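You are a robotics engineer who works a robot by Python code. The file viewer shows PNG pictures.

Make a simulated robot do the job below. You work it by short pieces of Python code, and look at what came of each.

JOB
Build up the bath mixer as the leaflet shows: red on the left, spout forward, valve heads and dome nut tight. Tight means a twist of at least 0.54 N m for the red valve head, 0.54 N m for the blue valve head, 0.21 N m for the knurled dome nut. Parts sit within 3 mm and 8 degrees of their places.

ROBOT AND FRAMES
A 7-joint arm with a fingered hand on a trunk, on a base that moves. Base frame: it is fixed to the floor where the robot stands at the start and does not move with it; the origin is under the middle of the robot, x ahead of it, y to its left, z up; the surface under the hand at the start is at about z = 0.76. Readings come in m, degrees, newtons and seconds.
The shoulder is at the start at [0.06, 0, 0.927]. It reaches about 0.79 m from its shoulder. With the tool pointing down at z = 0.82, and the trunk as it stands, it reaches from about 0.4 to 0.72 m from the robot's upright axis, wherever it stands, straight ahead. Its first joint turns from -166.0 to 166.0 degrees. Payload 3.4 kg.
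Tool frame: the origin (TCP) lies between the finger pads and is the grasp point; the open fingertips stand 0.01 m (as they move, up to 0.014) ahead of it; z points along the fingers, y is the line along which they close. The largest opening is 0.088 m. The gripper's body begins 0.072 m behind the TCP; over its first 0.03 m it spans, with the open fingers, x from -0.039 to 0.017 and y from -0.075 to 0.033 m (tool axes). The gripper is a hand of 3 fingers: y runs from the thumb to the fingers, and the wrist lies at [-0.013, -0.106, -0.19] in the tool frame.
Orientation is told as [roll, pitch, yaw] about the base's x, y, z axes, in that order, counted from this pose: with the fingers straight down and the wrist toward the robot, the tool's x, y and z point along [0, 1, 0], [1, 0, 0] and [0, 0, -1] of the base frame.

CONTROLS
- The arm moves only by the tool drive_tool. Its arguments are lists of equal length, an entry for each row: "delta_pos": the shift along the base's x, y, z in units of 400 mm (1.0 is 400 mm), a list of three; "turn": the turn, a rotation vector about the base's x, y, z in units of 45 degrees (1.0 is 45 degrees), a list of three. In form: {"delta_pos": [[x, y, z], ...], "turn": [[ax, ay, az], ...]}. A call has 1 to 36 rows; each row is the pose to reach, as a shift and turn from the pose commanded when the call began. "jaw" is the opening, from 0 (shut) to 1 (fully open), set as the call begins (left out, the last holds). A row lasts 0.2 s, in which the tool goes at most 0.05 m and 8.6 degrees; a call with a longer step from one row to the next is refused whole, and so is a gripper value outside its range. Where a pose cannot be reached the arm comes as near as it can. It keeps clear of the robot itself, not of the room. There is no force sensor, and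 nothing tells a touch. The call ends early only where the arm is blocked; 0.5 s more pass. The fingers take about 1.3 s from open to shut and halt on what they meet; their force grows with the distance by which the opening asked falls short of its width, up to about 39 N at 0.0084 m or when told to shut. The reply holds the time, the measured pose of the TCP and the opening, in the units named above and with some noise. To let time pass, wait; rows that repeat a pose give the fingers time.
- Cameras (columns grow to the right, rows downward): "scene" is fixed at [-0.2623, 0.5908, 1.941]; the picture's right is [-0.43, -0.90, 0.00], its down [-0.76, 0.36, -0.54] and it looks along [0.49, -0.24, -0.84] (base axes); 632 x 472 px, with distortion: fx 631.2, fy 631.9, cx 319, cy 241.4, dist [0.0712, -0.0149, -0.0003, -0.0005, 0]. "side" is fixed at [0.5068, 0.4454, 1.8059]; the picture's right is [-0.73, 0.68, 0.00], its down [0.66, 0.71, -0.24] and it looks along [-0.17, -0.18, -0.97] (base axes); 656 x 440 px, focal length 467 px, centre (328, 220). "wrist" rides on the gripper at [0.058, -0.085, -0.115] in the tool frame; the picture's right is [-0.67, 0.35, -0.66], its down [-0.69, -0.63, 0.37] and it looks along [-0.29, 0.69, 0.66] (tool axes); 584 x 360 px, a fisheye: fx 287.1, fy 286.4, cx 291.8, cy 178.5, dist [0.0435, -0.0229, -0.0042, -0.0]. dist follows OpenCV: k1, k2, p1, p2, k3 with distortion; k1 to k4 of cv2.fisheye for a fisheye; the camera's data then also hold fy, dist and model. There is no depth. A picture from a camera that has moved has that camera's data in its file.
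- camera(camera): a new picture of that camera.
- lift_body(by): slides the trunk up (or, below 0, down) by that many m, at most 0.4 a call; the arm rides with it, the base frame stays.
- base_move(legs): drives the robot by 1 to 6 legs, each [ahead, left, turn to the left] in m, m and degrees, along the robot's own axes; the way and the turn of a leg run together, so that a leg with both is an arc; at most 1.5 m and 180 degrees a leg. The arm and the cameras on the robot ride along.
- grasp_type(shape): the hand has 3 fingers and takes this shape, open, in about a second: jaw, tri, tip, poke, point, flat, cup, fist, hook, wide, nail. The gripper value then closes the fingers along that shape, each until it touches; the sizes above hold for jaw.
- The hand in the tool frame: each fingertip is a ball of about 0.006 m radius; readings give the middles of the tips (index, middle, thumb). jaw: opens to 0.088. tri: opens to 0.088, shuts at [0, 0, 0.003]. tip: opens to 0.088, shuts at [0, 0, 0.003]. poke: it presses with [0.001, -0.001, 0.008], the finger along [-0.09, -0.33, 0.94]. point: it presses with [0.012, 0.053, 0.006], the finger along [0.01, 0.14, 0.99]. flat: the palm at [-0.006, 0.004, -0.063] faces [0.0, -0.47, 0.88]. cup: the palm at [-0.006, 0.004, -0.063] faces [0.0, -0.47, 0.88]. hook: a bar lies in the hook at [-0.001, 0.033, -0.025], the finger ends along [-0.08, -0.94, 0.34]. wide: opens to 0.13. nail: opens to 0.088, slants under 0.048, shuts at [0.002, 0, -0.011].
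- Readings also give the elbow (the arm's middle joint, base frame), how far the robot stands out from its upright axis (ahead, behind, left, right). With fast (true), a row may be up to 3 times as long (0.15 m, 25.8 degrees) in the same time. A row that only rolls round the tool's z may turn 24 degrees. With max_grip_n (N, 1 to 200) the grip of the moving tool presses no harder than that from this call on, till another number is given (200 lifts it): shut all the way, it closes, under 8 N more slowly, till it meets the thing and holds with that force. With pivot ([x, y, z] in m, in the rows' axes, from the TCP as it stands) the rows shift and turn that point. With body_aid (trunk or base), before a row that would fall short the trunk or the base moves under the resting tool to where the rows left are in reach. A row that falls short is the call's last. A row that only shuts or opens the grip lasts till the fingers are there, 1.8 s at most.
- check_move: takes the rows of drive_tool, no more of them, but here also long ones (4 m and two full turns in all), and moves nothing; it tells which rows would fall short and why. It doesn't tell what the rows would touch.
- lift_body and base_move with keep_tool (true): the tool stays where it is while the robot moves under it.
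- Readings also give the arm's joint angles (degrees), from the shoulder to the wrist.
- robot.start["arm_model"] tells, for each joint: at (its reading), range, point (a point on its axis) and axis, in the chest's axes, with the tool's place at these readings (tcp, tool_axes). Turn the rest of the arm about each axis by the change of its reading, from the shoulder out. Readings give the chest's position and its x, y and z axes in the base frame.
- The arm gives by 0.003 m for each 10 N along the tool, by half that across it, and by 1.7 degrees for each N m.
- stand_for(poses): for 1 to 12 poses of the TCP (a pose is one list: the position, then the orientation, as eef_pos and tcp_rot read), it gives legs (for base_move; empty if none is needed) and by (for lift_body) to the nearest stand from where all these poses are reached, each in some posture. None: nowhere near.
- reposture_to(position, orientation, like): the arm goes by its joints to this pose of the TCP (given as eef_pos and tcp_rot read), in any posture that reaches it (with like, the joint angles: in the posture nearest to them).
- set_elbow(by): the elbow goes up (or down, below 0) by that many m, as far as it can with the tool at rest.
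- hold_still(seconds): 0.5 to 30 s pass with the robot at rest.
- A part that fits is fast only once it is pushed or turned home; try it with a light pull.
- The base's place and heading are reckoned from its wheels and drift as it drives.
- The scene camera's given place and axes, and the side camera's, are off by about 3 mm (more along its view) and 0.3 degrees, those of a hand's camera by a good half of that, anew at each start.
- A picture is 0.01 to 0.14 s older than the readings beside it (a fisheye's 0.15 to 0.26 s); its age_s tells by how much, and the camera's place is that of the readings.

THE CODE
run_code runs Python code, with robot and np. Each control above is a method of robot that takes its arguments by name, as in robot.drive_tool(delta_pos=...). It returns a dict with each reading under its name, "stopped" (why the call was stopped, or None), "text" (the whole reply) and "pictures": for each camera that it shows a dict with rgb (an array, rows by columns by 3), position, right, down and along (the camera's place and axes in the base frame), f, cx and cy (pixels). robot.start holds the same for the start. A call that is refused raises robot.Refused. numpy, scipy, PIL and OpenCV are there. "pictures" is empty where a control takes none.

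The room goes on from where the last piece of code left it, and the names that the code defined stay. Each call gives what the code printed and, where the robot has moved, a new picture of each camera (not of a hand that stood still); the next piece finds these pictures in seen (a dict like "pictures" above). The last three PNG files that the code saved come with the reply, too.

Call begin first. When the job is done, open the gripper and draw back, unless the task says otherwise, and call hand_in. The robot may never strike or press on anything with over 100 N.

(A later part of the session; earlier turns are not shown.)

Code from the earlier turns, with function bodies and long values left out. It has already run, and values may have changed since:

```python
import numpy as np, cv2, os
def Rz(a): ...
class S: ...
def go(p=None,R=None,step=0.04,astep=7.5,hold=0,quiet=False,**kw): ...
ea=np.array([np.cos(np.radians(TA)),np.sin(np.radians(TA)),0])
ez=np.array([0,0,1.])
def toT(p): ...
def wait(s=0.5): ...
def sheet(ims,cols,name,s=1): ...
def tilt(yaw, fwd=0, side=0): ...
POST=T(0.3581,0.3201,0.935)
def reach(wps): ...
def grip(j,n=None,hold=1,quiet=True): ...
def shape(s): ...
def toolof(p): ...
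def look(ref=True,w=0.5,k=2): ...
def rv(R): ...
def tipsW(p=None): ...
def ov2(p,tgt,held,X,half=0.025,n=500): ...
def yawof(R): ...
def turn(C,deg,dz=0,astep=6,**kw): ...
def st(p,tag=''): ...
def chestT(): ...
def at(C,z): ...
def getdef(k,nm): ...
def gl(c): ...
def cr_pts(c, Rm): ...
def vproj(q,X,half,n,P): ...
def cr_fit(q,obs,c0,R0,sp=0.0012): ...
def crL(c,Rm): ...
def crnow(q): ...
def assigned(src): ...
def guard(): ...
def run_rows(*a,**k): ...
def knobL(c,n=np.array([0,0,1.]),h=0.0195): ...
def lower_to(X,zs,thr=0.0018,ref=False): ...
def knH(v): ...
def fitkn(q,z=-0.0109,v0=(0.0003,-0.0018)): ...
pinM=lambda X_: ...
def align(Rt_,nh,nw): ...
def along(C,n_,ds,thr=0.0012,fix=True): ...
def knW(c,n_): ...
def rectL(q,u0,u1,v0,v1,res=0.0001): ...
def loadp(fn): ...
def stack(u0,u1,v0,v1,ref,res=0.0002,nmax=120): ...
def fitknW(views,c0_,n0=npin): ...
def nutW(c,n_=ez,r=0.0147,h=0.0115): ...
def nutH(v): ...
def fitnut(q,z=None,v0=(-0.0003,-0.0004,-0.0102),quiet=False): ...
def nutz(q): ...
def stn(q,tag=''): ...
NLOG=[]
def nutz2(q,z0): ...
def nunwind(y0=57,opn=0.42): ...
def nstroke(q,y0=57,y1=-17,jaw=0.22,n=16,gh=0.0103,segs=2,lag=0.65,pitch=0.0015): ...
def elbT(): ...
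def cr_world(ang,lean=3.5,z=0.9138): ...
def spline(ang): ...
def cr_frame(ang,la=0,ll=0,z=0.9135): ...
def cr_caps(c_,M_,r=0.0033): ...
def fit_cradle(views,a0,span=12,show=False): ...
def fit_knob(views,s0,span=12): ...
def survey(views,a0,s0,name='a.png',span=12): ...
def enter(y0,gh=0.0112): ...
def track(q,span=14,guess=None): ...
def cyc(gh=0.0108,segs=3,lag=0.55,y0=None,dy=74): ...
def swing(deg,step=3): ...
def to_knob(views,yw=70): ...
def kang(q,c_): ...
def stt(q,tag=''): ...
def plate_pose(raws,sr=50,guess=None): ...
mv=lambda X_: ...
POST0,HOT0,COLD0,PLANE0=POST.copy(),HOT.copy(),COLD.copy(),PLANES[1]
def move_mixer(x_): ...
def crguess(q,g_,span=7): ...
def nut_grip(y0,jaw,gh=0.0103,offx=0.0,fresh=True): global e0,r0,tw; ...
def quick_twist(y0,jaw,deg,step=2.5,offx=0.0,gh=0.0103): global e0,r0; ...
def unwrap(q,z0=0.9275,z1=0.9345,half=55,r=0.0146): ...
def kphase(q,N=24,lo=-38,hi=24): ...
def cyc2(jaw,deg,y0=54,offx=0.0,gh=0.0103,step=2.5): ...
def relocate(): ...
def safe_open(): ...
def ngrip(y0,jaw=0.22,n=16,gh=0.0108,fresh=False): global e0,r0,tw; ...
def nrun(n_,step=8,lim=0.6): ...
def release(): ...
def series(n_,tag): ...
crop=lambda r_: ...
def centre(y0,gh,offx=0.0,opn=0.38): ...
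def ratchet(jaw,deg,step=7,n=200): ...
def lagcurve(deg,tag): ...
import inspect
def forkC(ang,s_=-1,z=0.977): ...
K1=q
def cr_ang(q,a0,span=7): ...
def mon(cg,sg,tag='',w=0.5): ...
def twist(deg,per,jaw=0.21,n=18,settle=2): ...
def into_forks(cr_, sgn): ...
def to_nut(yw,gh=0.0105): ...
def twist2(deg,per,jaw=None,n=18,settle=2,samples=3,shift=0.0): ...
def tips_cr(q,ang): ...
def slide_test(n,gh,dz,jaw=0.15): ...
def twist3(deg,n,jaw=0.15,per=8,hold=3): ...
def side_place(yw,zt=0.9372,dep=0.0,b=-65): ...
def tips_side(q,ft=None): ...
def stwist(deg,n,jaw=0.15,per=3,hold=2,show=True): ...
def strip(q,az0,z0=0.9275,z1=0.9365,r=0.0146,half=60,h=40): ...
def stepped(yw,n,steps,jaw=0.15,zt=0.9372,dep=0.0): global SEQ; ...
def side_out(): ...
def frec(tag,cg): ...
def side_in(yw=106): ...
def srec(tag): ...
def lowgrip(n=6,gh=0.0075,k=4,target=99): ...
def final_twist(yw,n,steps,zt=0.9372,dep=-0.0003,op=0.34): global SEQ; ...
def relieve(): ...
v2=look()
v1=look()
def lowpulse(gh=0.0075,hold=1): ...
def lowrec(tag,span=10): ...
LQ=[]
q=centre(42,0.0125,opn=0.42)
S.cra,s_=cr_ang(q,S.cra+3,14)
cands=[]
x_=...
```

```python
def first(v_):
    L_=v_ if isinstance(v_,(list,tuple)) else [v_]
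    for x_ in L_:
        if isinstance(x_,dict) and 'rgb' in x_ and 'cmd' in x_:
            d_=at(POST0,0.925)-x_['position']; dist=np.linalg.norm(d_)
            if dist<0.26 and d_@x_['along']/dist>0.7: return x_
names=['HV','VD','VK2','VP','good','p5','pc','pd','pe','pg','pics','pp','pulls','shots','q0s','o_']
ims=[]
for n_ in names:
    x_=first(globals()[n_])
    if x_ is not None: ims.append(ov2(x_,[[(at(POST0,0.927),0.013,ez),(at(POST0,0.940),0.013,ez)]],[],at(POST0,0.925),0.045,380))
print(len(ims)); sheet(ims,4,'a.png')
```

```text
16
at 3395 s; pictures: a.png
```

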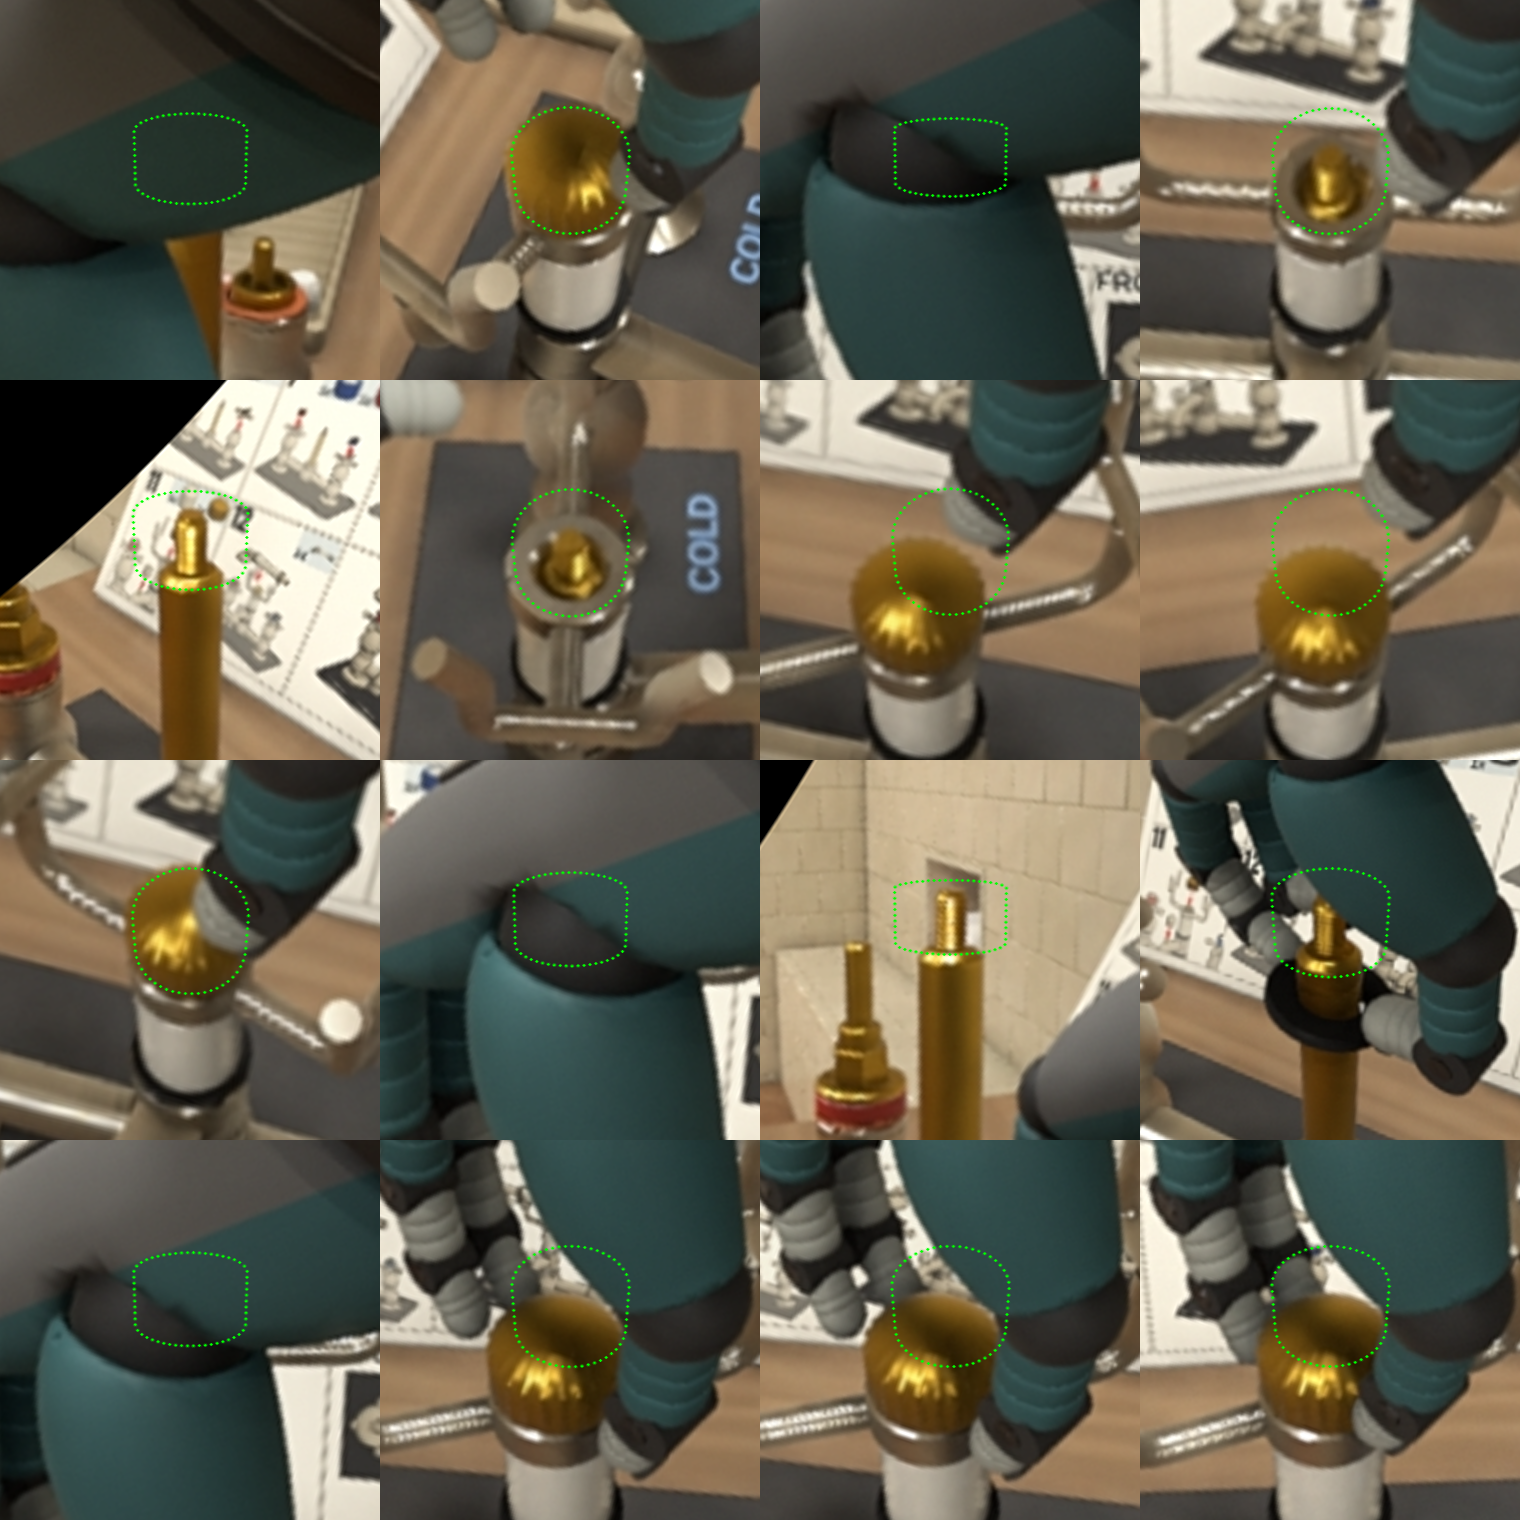

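```python
seen_=set()
for k_,v_ in list(globals().items()):
    L_=v_ if isinstance(v_,(list,tuple)) else [v_]
    for i_,x_ in enumerate(L_[:30]):
        if isinstance(x_,dict) and 'tips' in x_ and 'cmd' in x_ and id(x_) not in seen_ and k_ not in ('SEQ','LQ','PRF','FQ','o','o1'):
            seen_.add(id(x_)); t_=np.array(x_['tips'])*1000; tp=toolof(x_)[0]
            if np.linalg.norm((tp-POST0)[:2])<0.004 and 0.93<tp[2]<0.99 and t_[0,1]<22:
                w_=(tp+t_@toolof(x_)[1].T/1000-at(POST0,0))*1000
                print(k_,i_,'z',w_[:,2].round(1),'r',np.hypot(w_[:,0],w_[:,1]).round(1),'ysum %.1f'%(t_[:2,1].mean()-t_[2,1]))
print(np.round(np.array(NLOG)*1000,1))
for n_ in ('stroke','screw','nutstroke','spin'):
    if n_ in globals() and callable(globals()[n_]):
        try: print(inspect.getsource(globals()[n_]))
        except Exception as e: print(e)
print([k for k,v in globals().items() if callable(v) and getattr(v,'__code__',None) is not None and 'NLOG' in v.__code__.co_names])
```

```text
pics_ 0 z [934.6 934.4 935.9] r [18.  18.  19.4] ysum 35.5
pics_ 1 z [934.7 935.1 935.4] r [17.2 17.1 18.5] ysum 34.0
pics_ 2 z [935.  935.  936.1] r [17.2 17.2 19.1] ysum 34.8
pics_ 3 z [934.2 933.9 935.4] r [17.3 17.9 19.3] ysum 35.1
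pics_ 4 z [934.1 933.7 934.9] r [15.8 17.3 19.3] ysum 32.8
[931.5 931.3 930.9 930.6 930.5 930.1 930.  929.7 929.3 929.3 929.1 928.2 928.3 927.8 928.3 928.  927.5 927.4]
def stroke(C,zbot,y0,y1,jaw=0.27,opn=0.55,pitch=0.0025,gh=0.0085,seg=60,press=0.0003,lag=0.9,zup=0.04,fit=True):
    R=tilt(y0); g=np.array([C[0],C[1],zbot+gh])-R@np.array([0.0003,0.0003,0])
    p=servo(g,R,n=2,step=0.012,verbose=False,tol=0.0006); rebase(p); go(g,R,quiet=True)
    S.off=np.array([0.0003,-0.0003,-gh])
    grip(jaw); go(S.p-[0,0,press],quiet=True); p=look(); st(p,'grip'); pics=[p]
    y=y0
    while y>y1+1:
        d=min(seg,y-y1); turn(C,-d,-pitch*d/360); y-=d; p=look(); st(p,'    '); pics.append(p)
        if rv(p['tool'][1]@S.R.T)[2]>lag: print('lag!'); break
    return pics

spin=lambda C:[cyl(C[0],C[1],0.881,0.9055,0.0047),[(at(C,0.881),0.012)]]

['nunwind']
at 3395 s; pictures: none, as the robot has not moved
```

```python
S.cra=12
q=enter(55,0.0125); q=centre(55,0.0125,offx=0.001,opn=0.42); print(cr_ang(q,12,8))
LQ=[]; go(at(S.p,S.nz+0.0075),S.R,quiet=True); lowrec('free')
grip(0.15,n=15,hold=1); ft0=S.last['fingertips']
turn(at(POST,0),-10,astep=5); lowrec('turn',14)
if abs(S.last['fingertips'][2][0])<0.0065: turn(at(POST,0),-8,astep=4); lowrec('turn',14)
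safe_open(); lowrec('open',14)
print(ft0,[ (S.R.T@(x_['tool'][0]-LQ[-1]['tool'][0])*1000).round(1).tolist() for x_ in LQ[-2:]])
go(at(POST,S.nz+0.0125),S.R,quiet=True); q=look(); print(kphase(q))
go(at(S.p,1.018),S.R,step=0.015,quiet=True)
go(at(POST,1.018),tilt(45),quiet=True); v1=look()
go(at(POST,1.018)-0.01*ea,tilt(70),quiet=True); v2=look()
ca=cr_ang(v2,20,30)[0]
print(survey([v1,v2],ca,18,span=14)); S.cra=S.cr[0]
sheet([ov2(x_,[],[],at(POST,0.935),0.035,400) for x_ in LQ],4,'b.png')
```

```text
open: nut z 927.34 x 0.3 s 0.47
phase 5.3 (0.023) nut z 927.9 x 0.3 post in tool [-1.2  0.1 12.2]
(np.float64(13.75), np.float64(0.5091263175010681))
free open 35.4 r [24.4 25.5 26. ] z [929.6 929.5 930.9] e [ 0.2 -0.7 -0.5] lag 0.18 tx -0.0001 phase 6.4 cradle 13.5 (0.49)
turn open 12.7 r [16.7 14.7 17. ] z [935.3 933.5 936.7] e [-4.   4.5  2.6] lag 0.41 tx 0.0079 phase -6.7 cradle 10.2 (0.51)
thumb off, lifting [0.0079, -0.0068, -0.0001]
open open 35.6 r [24.9 24.7 26.5] z [947.  947.4 947.4] e [-0.5 -0.2 -0.9] lag 0.06 tx 0.0002 phase 5.5 cradle 11.8 (0.44)
[[0.0086, 0.0129, 0.0029], [-0.0079, 0.017, 0.0039], [-0.0001, -0.017, 0.0025]] [[5.8, 0.8, 14.5], [0.0, 0.0, 0.0]]
(np.float64(5.37476448376643), np.float64(0.02244309154281461), 25)
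cradle ang 11.7 lean a 0.4 l 0.8 score 0.51
spout ang 10.3 r 80.0 knob z 882.5 score 0.80
(array([11.7242,  0.4084,  0.7938]), np.float64(10.341687515622688), array([0.1502, 0.3751, 0.8825]))
at 3417 s; pictures: scene, wrist, side, a.png, b.png
```

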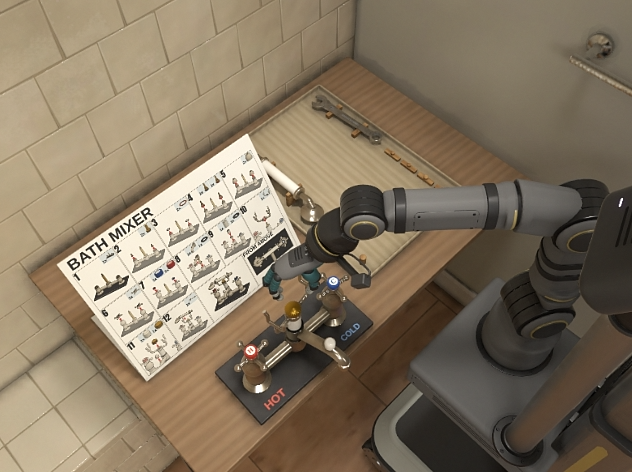

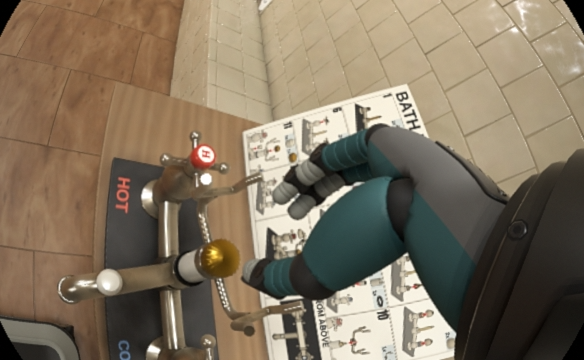

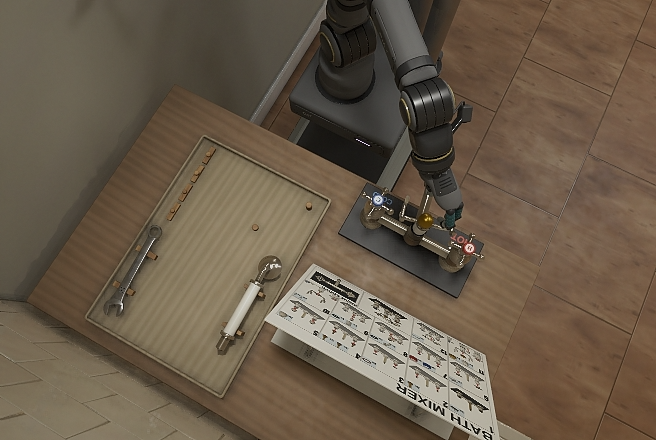

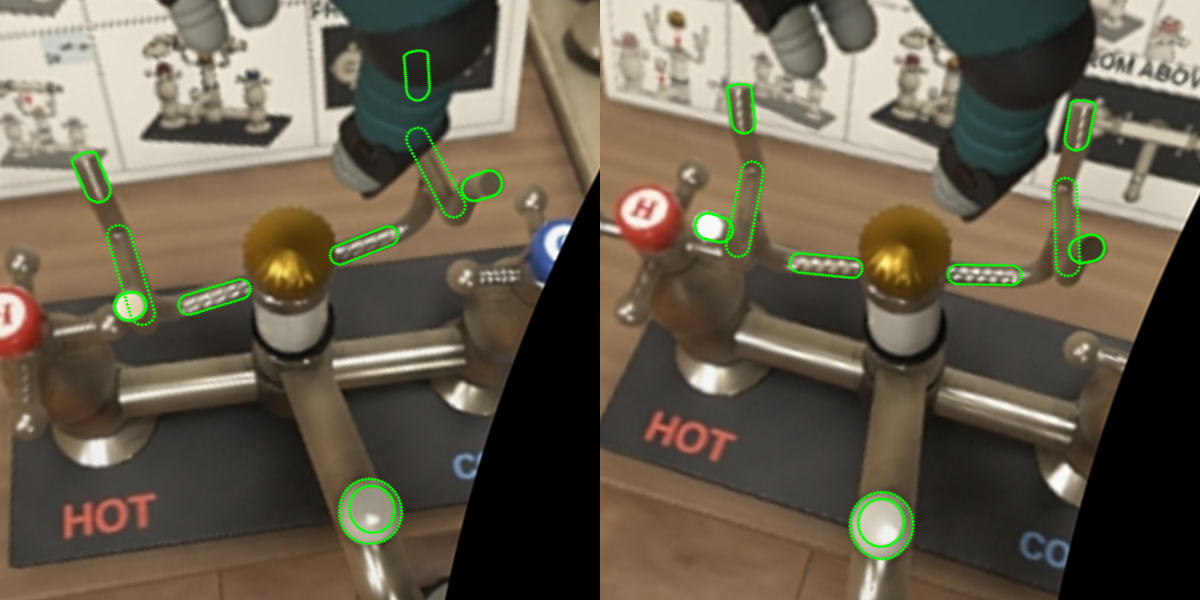

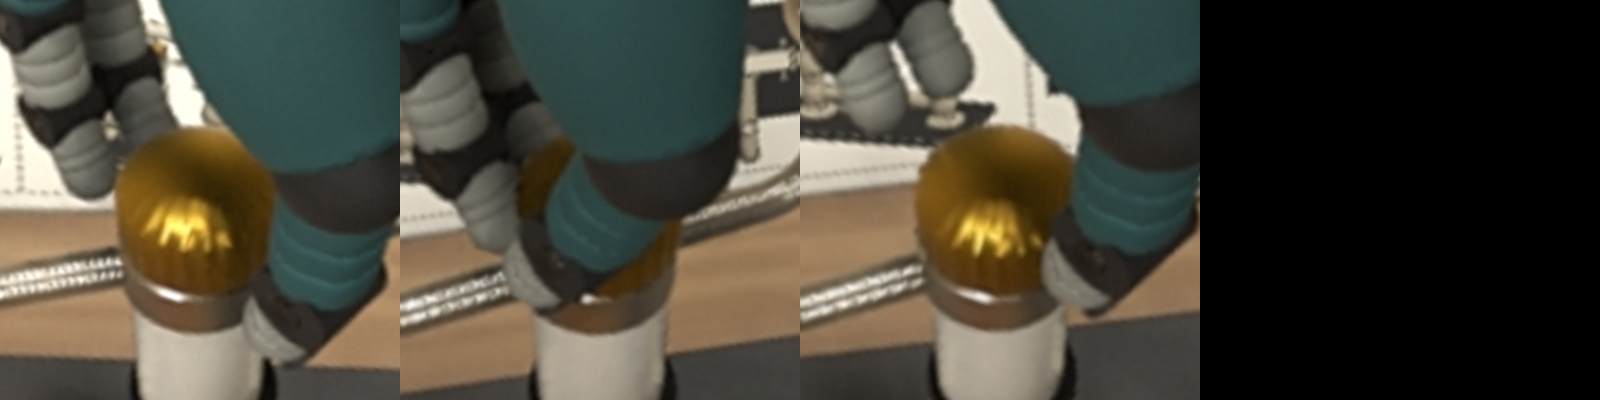

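```python
import inspect
qs=relocate()
cr,sa,kc=survey(qs[:2],11.7,10.3,span=6)
print(S.MA, chestT())
```

```text
view 92 plate marks 18
view 40 plate marks 18
view 124 plate marks 17
shift a,l mm [-0.06 -0.09] rot -0.04 med res 0.29
post [0.3412 0.3214 0.935 ] from start [-16.9   1.3   0. ] MA -1.29
cradle ang 11.8 lean a 0.5 l 0.7 score 0.49
spout ang 10.4 r 79.9 knob z 883.6 score 0.79
-1.285441714468787 [-0.0121  0.0007  0.9281]
at 3423 s; pictures: scene, wrist, side, a.png
```

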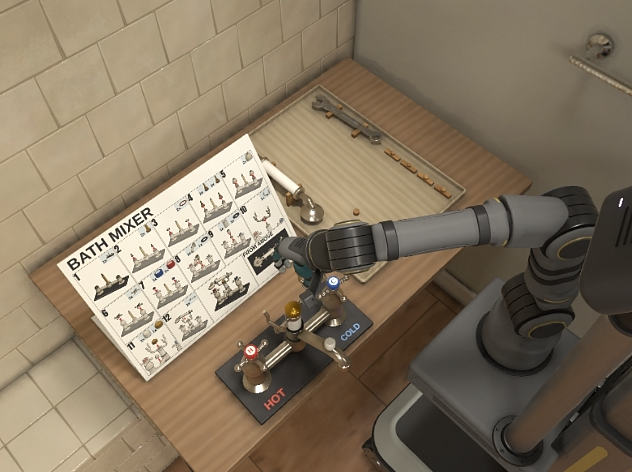

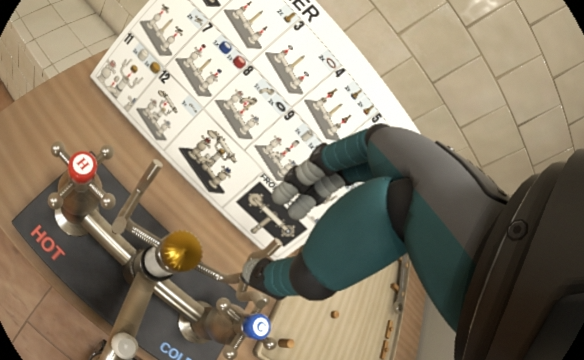

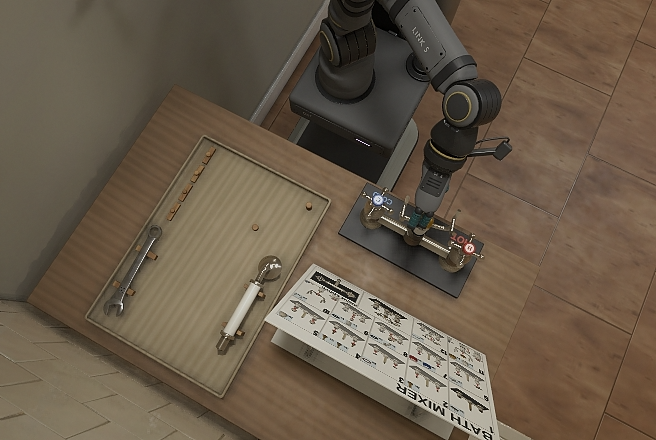

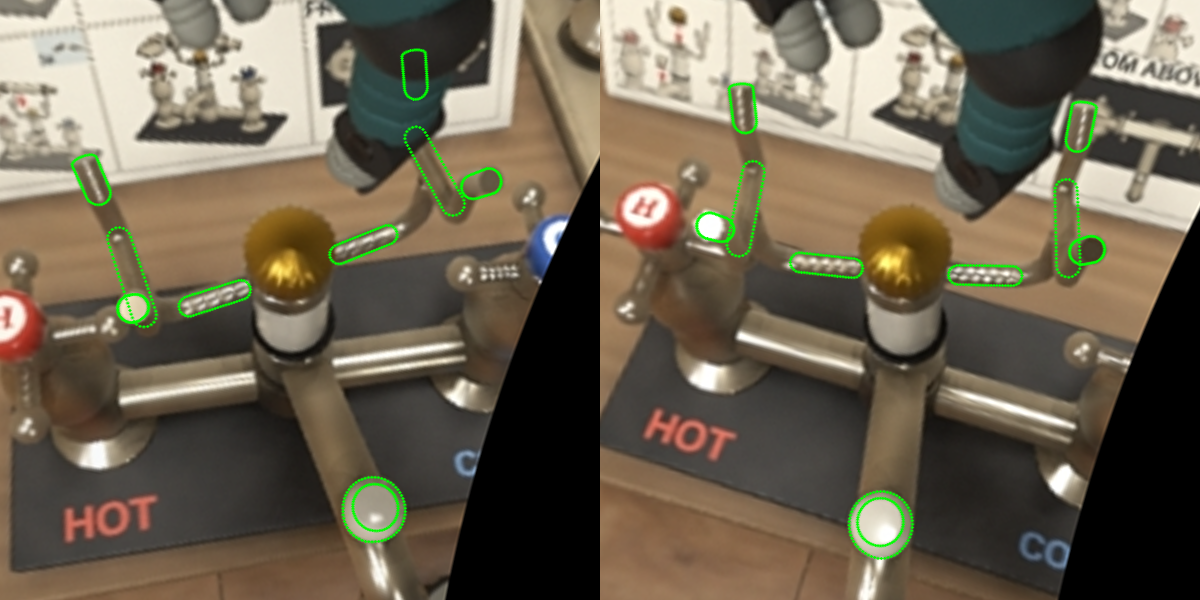

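```python
v1,v2=qs[0],qs[1]
print(reach([(at(S.kc,1.015),tilt(70)),(at(S.kc,0.89),tilt(70))])[0])
go(at(POST,1.02),tilt(70),quiet=True)
kb,kn,p=to_knob([v1,v2])
print(toT(kb),kn)
st(p)
ov2(p,knW(kb,kn),[],kb+0.008*ez,0.04,500)
sheet([ov2(p,knW(kb,kn),[],kb+0.008*ez,0.04,500)],1,'a.png')
```

```text
True
knob bottom [0.262  0.3072 0.8821] top [0.2629 0.3071 0.8991] lean a,l deg [ 3.  -0.1] 0.434
 servo [0.46 0.2  0.29] [-0.1   0.12 -0.02] 53
 servo [-0.83 -0.42  0.8 ] [-0.09  0.15  0.  ] 54
[0.262  0.3072 0.8821] [0.0507 0.0152 0.9986]
 yaw 70.0 e [ 0.83  0.42 -0.8 ] rot [ 0.09 -0.15 -0.  ] bottom z 882.3 open 0.0314 lm 54
at 3432 s; pictures: scene, wrist, side, a.png
```

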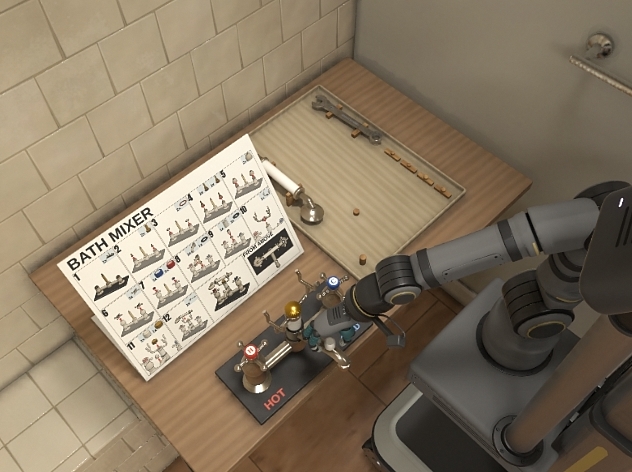

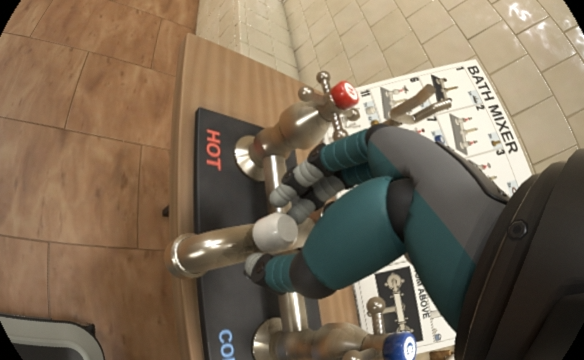

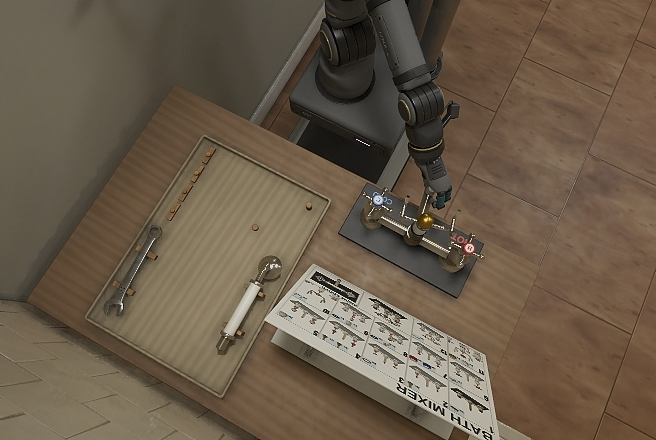

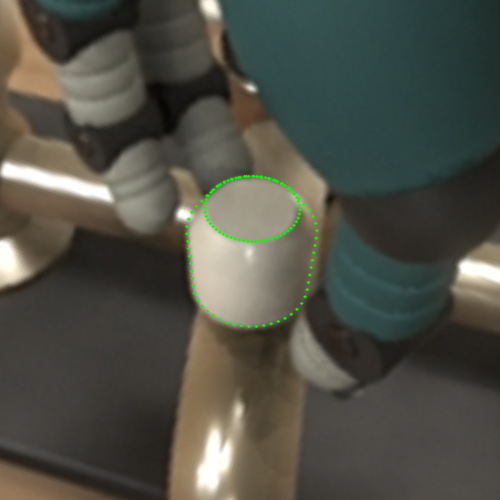

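```python
grip(0.14,n=10,hold=3); q=look(); an,kc2=kang(q,kb); print(S.last['opening'])
for d in (-4,-3,-2):
    q,e=swing(d,step=1.5); wait(1); q=look()
    an,kc2=kang(q,at(POST,kc2[2])+Rz(d)@(at(kc2,0)-at(POST,0)))
```

```text
knob ang 10.20 z 881.7 s 0.50
0.0137
swing -4 [ 1.2 -1.4 -1.2] [ 0.02  0.27 -0.1 ] 0.0143
  knob ang 6.94 z 881.8 s 0.51
swing -3 [ 1.  -1.4 -0.8] [ 0.13  0.32 -0.1 ] 0.0145
  knob ang 4.25 z 881.9 s 0.53
swing -2 [ 0.8 -1.4 -0.8] [ 0.12  0.31 -0.11] 0.014
  knob ang 2.05 z 881.6 s 0.50
at 3442 s; pictures: scene, wrist, side
```

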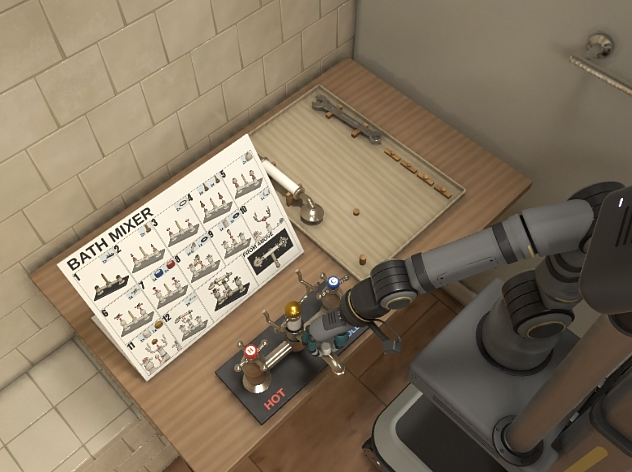

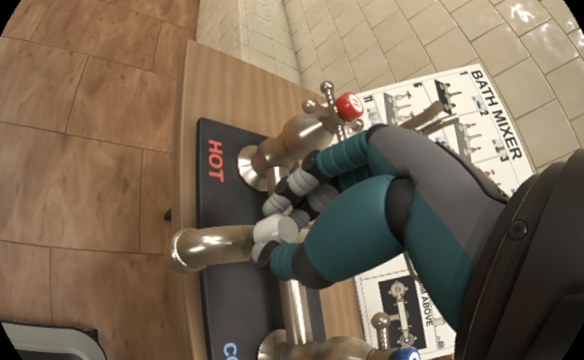

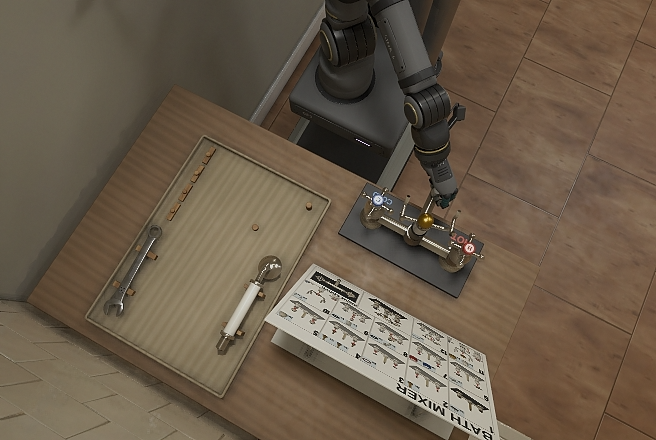

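```python
q,e=swing(-1.3,step=1.5); wait(1); q=look()
an,kc2=kang(q,at(POST,kc2[2])+Rz(-1.3)@(at(kc2,0)-at(POST,0)))
grip(0.35,hold=2); q=look(); an,kc2=kang(q,kc2)
go(at(S.p,1.018),S.R,step=0.02,quiet=True)
def views2():
    go(at(POST,1.018),tilt(45),quiet=True); a_=look(w=0.7)
    go(at(POST,1.018)-0.01*ea,tilt(70),quiet=True); b_=look(w=0.7)
    return a_,b_
v1,v2=views2()
cr,sa,kc=survey([v1,v2],6,an,span=7)
```

```text
swing -1.3 [ 0.6 -0.8 -0.6] [ 0.12  0.27 -0.05] 0.014
  knob ang 0.53 z 881.5 s 0.50
  knob ang 0.50 z 881.7 s 0.48
cradle ang 10.4 lean a 0.4 l 0.9 score 0.51
spout ang 0.7 r 80.2 knob z 882.5 score 0.81
at 3453 s; pictures: scene, wrist, side, a.png
```

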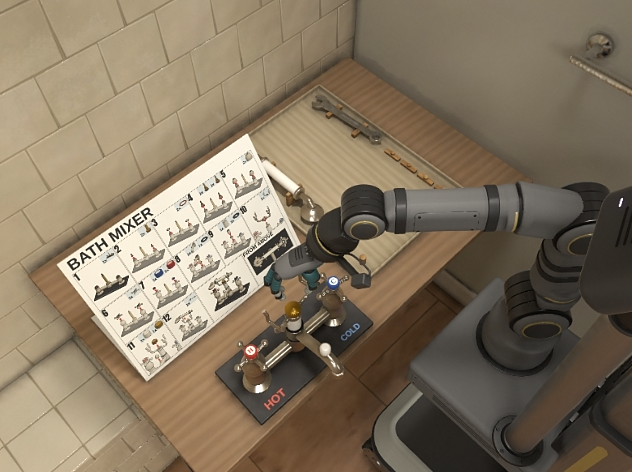

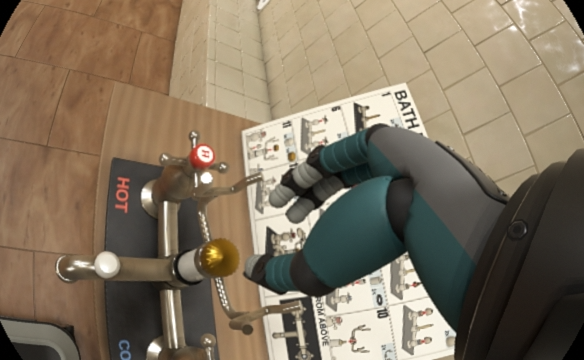

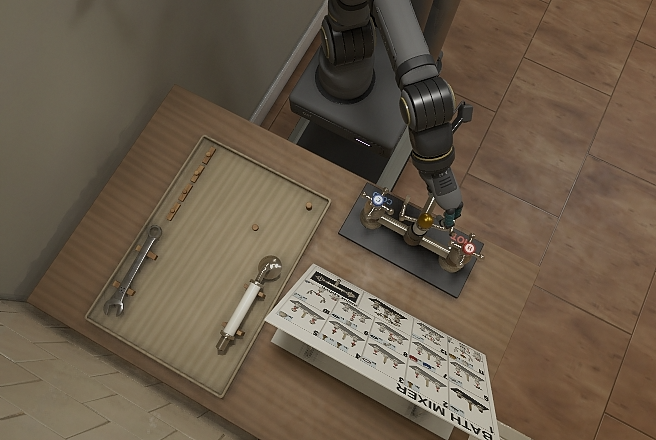

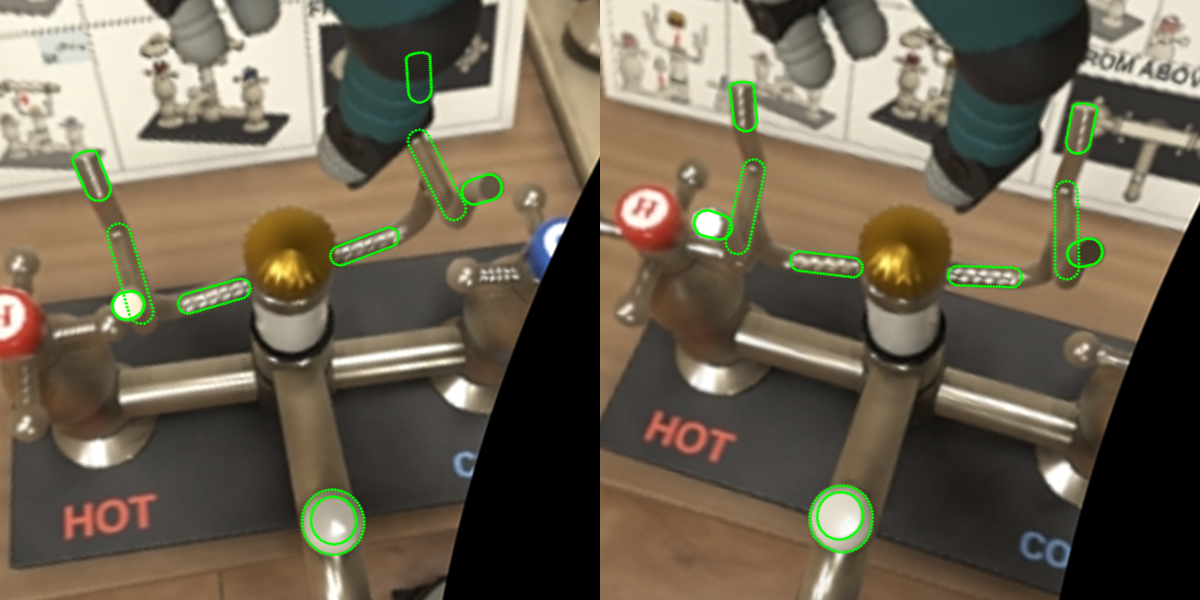

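```python
y0=108.7+cr[0]
print(reach([(at(POST,1.012),tilt(70)),(at(POST,1.005),tilt(y0)),(at(POST,0.972),tilt(y0)),(at(POST,0.972),tilt(100))]))
q,ca,sa=into_forks(cr[0],-1)
```

```text
(True, 'every row is in reach\nfingertips at the last pose, as now bent (base frame): [[0.207, 0.434, 0.968], [0.222, 0.437, 0.968], [0.222, 0.393, 0.969]]')
in yaw 119.1 lag -0.03 (read -0.00 -> -0.00) tilt [-0.05  0.15] e [-0.4 -0.2  0.1] | cradle 11.7 (0.50) spout 0.9 phase 4.6 (0.020) | tips x [ 7.4 -7.1 -0.5] y [ 48.8  48.2 -48.3]
off yaw 115.5 lag 0.04 (read 0.20 -> 0.20) tilt [-0.11  0.11] e [-0.7 -0.  -0.3] | cradle 11.2 (0.49) spout 0.3 phase 4.1 (0.024) | tips x [ 7.4 -7.1  0.4] y [ 48.8  48.2 -48.7]
at 3461 s; pictures: scene, wrist, side
```

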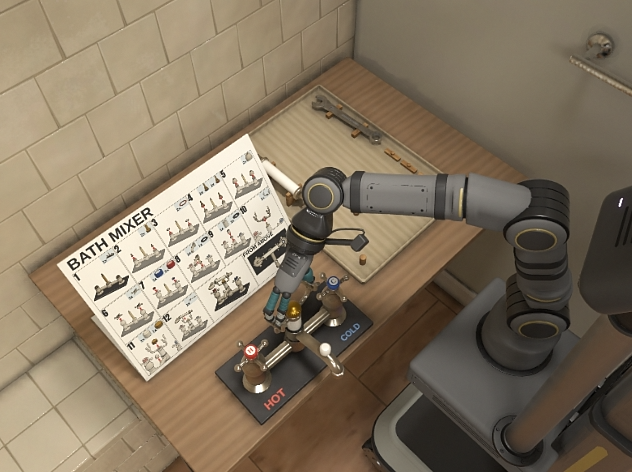

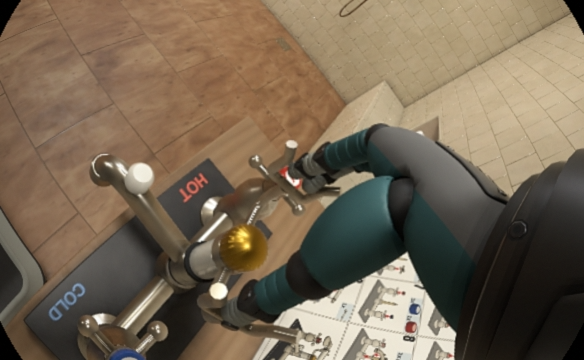

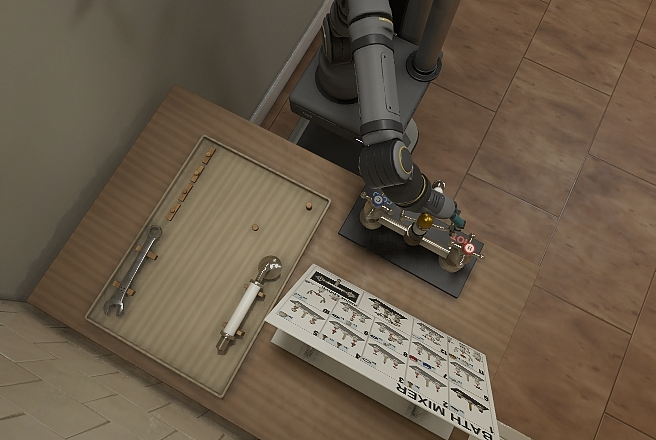

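```python
for d in (3,3,3):
    turn(at(POST,0),-d,astep=1)
    q,ca,sa=mon(min(ca,yawof(S.R)-103),sa,'t',w=1.0)
sheet([ov2(q,cr_caps(*cr_frame(ca,-0.1,0.9)),[],at(POST,0.95),0.09,700)],1,'a.png')
```

```text
t yaw 112.5 lag 0.12 (read 0.20 -> 0.20) tilt [-0.21 -0.02] e [-0.3  0.  -0.4] | cradle 10.0 (0.47) spout 0.3 phase 3.6 (0.024) | tips x [ 7.4 -7.1 -1.2] y [ 48.8  48.2 -49.1]
t yaw 109.5 lag 0.20 (read 0.40 -> 0.30) tilt [-0.21 -0.1 ] e [-0.2 -0.5 -1.1] | cradle 7.5 (0.48) spout -0.6 phase 3.6 (0.029) | tips x [ 7.4 -6.7 -1.8] y [ 48.8  48.2 -48.9]
t yaw 106.5 lag 0.19 (read 0.40 -> 0.30) tilt [-0.11  0.12] e [-0.2  0.  -1.9] | cradle 4.5 (0.46) spout -0.8 phase 3.6 (0.028) | tips x [ 7.4 -6.7 -1.6] y [ 48.8  48.2 -48.6]
at 3467 s; pictures: scene, wrist, side, a.png
```

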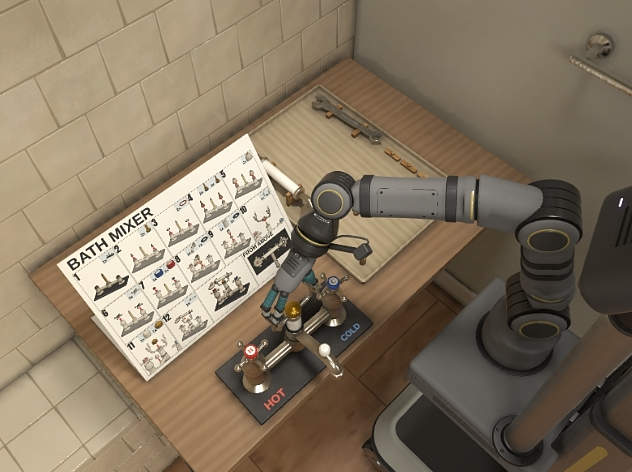

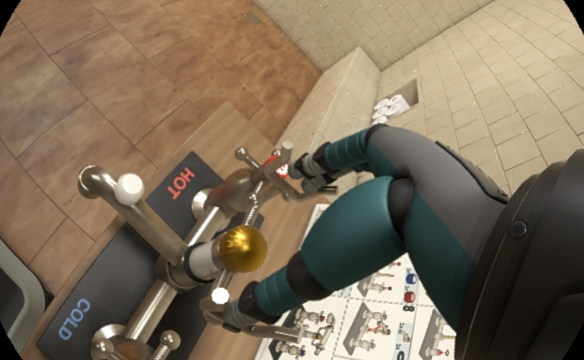

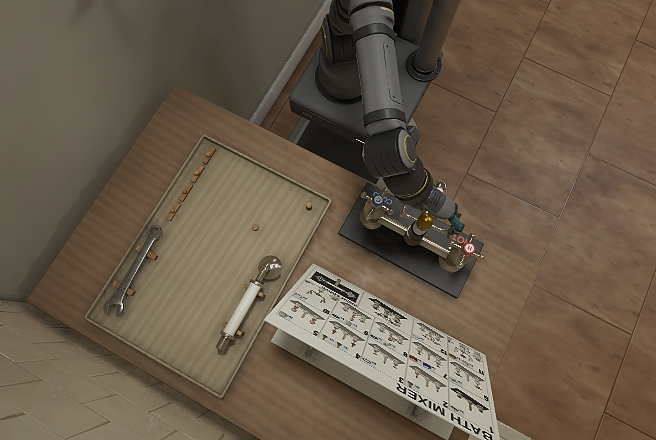

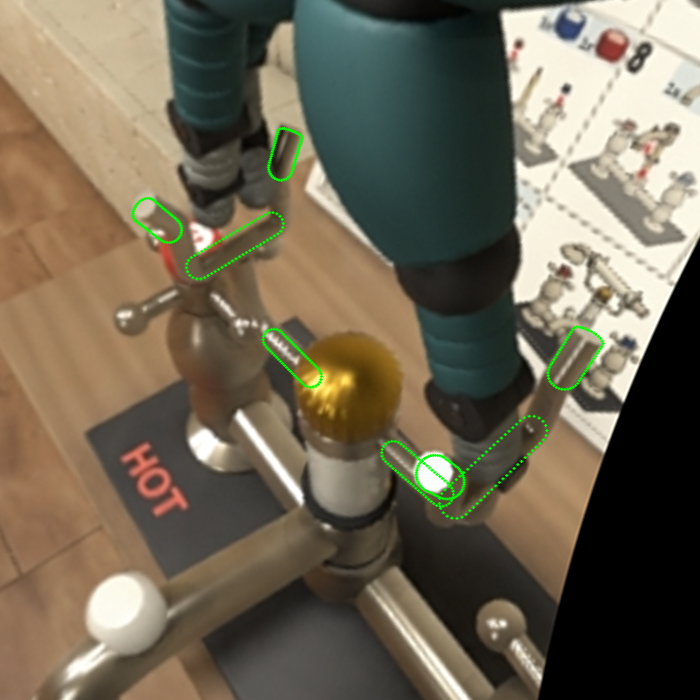

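```python
for d in (2.5,1.5):
    turn(at(POST,0),-d,astep=1)
    q,ca,sa=mon(yawof(S.R)-102.3,sa,'t',w=1.0)
# ease off and lift
go(at(POST,0.972)+tilt(103)@np.array([0.001,0,0]),tilt(yawof(S.R)+3),quiet=True)
go(at(POST,1.018),S.R,step=0.015,quiet=True)
grip(0.42,n=15)
v1,v2=views2()
cr,sa,kc=survey([v1,v2],ca-1,sa,span=4)
```

```text
t yaw 104.0 lag -0.09 (read -0.00 -> -0.00) tilt [-0.04 -0.01] e [ 0.1  0.1 -1.5] | cradle 1.2 (0.49) spout -1.9 phase 3.6 (0.026) | tips x [ 7.4 -6.7 -1.5] y [ 48.8  48.2 -48.5]
t yaw 102.5 lag -0.06 (read 0.10 -> -0.00) tilt [-0.03 -0.08] e [-0.2  0.  -1.4] | cradle -0.5 (0.48) spout -2.5 phase 3.5 (0.025) | tips x [ 7.4 -6.7 -1.5] y [ 48.8  48.2 -48.5]
cradle ang -0.5 lean a 0.5 l 0.8 score 0.49
spout ang -2.2 r 80.2 knob z 882.3 score 0.81
at 3479 s; pictures: scene, wrist, side, a.png
```

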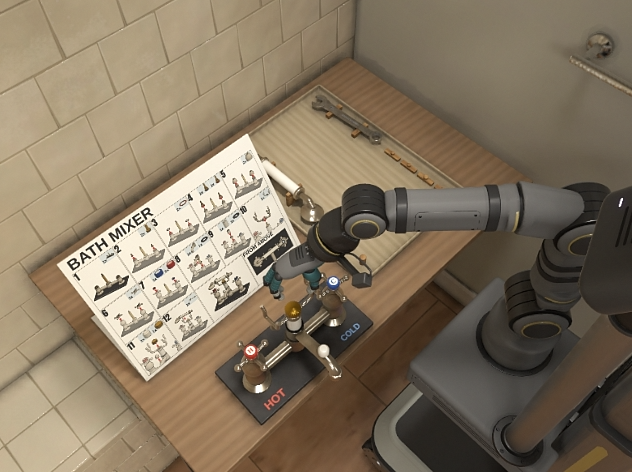

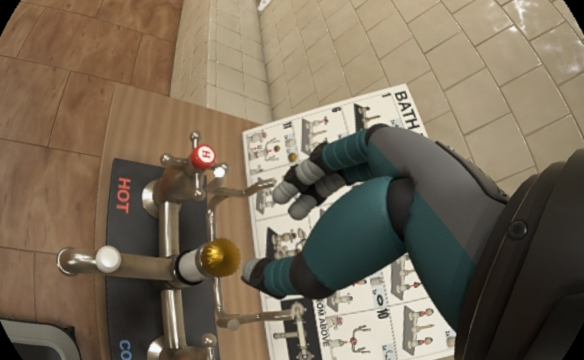

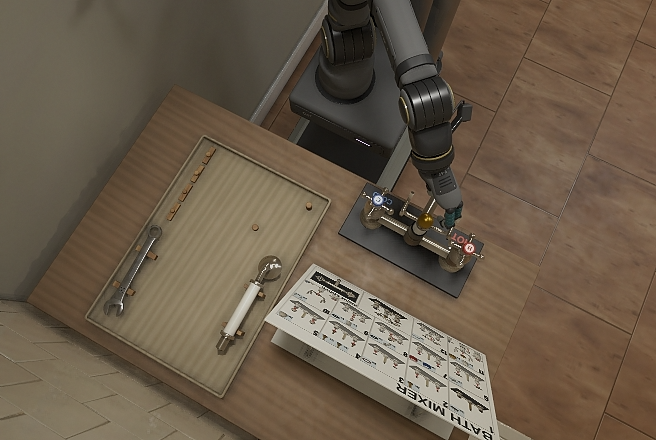

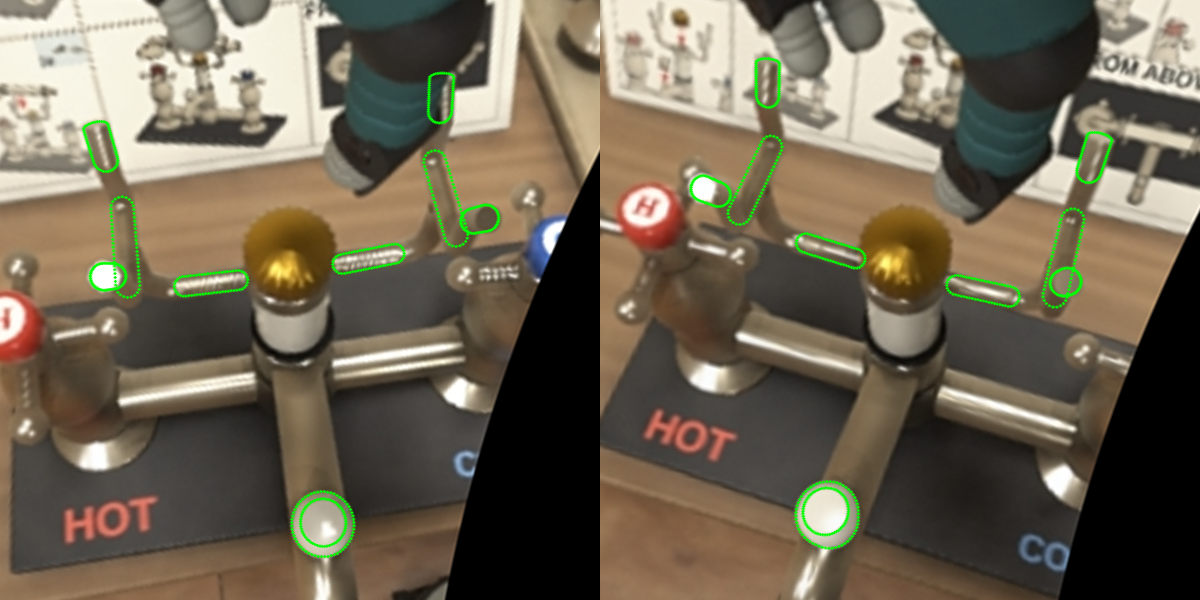

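```python
S.cra=cr[0]
go(at(POST,1.04),tilt(90),quiet=True)
side_in(106)
q=side_place(108)
SEQ=[]; srec('free')
sheet([ov2(q,cr_caps(*cr_frame(cr[0],-0.1,0.9)),[],at(POST,0.94),0.06,700)],1,'a.png')
```

```text
[-27.7, -17.1, 34.3, 137.8, -113.6, 20.2, 58.6]
free t 3494.3 lag 0.04 fwd 0.1 side -0.5 up 0.6 open 32.5 [[1.6, 23.5, 937.0], [0.0, -24.7, 936.7]] phase 1.3 cr 0.3
at 3494 s; pictures: scene, wrist, side, a.png
```

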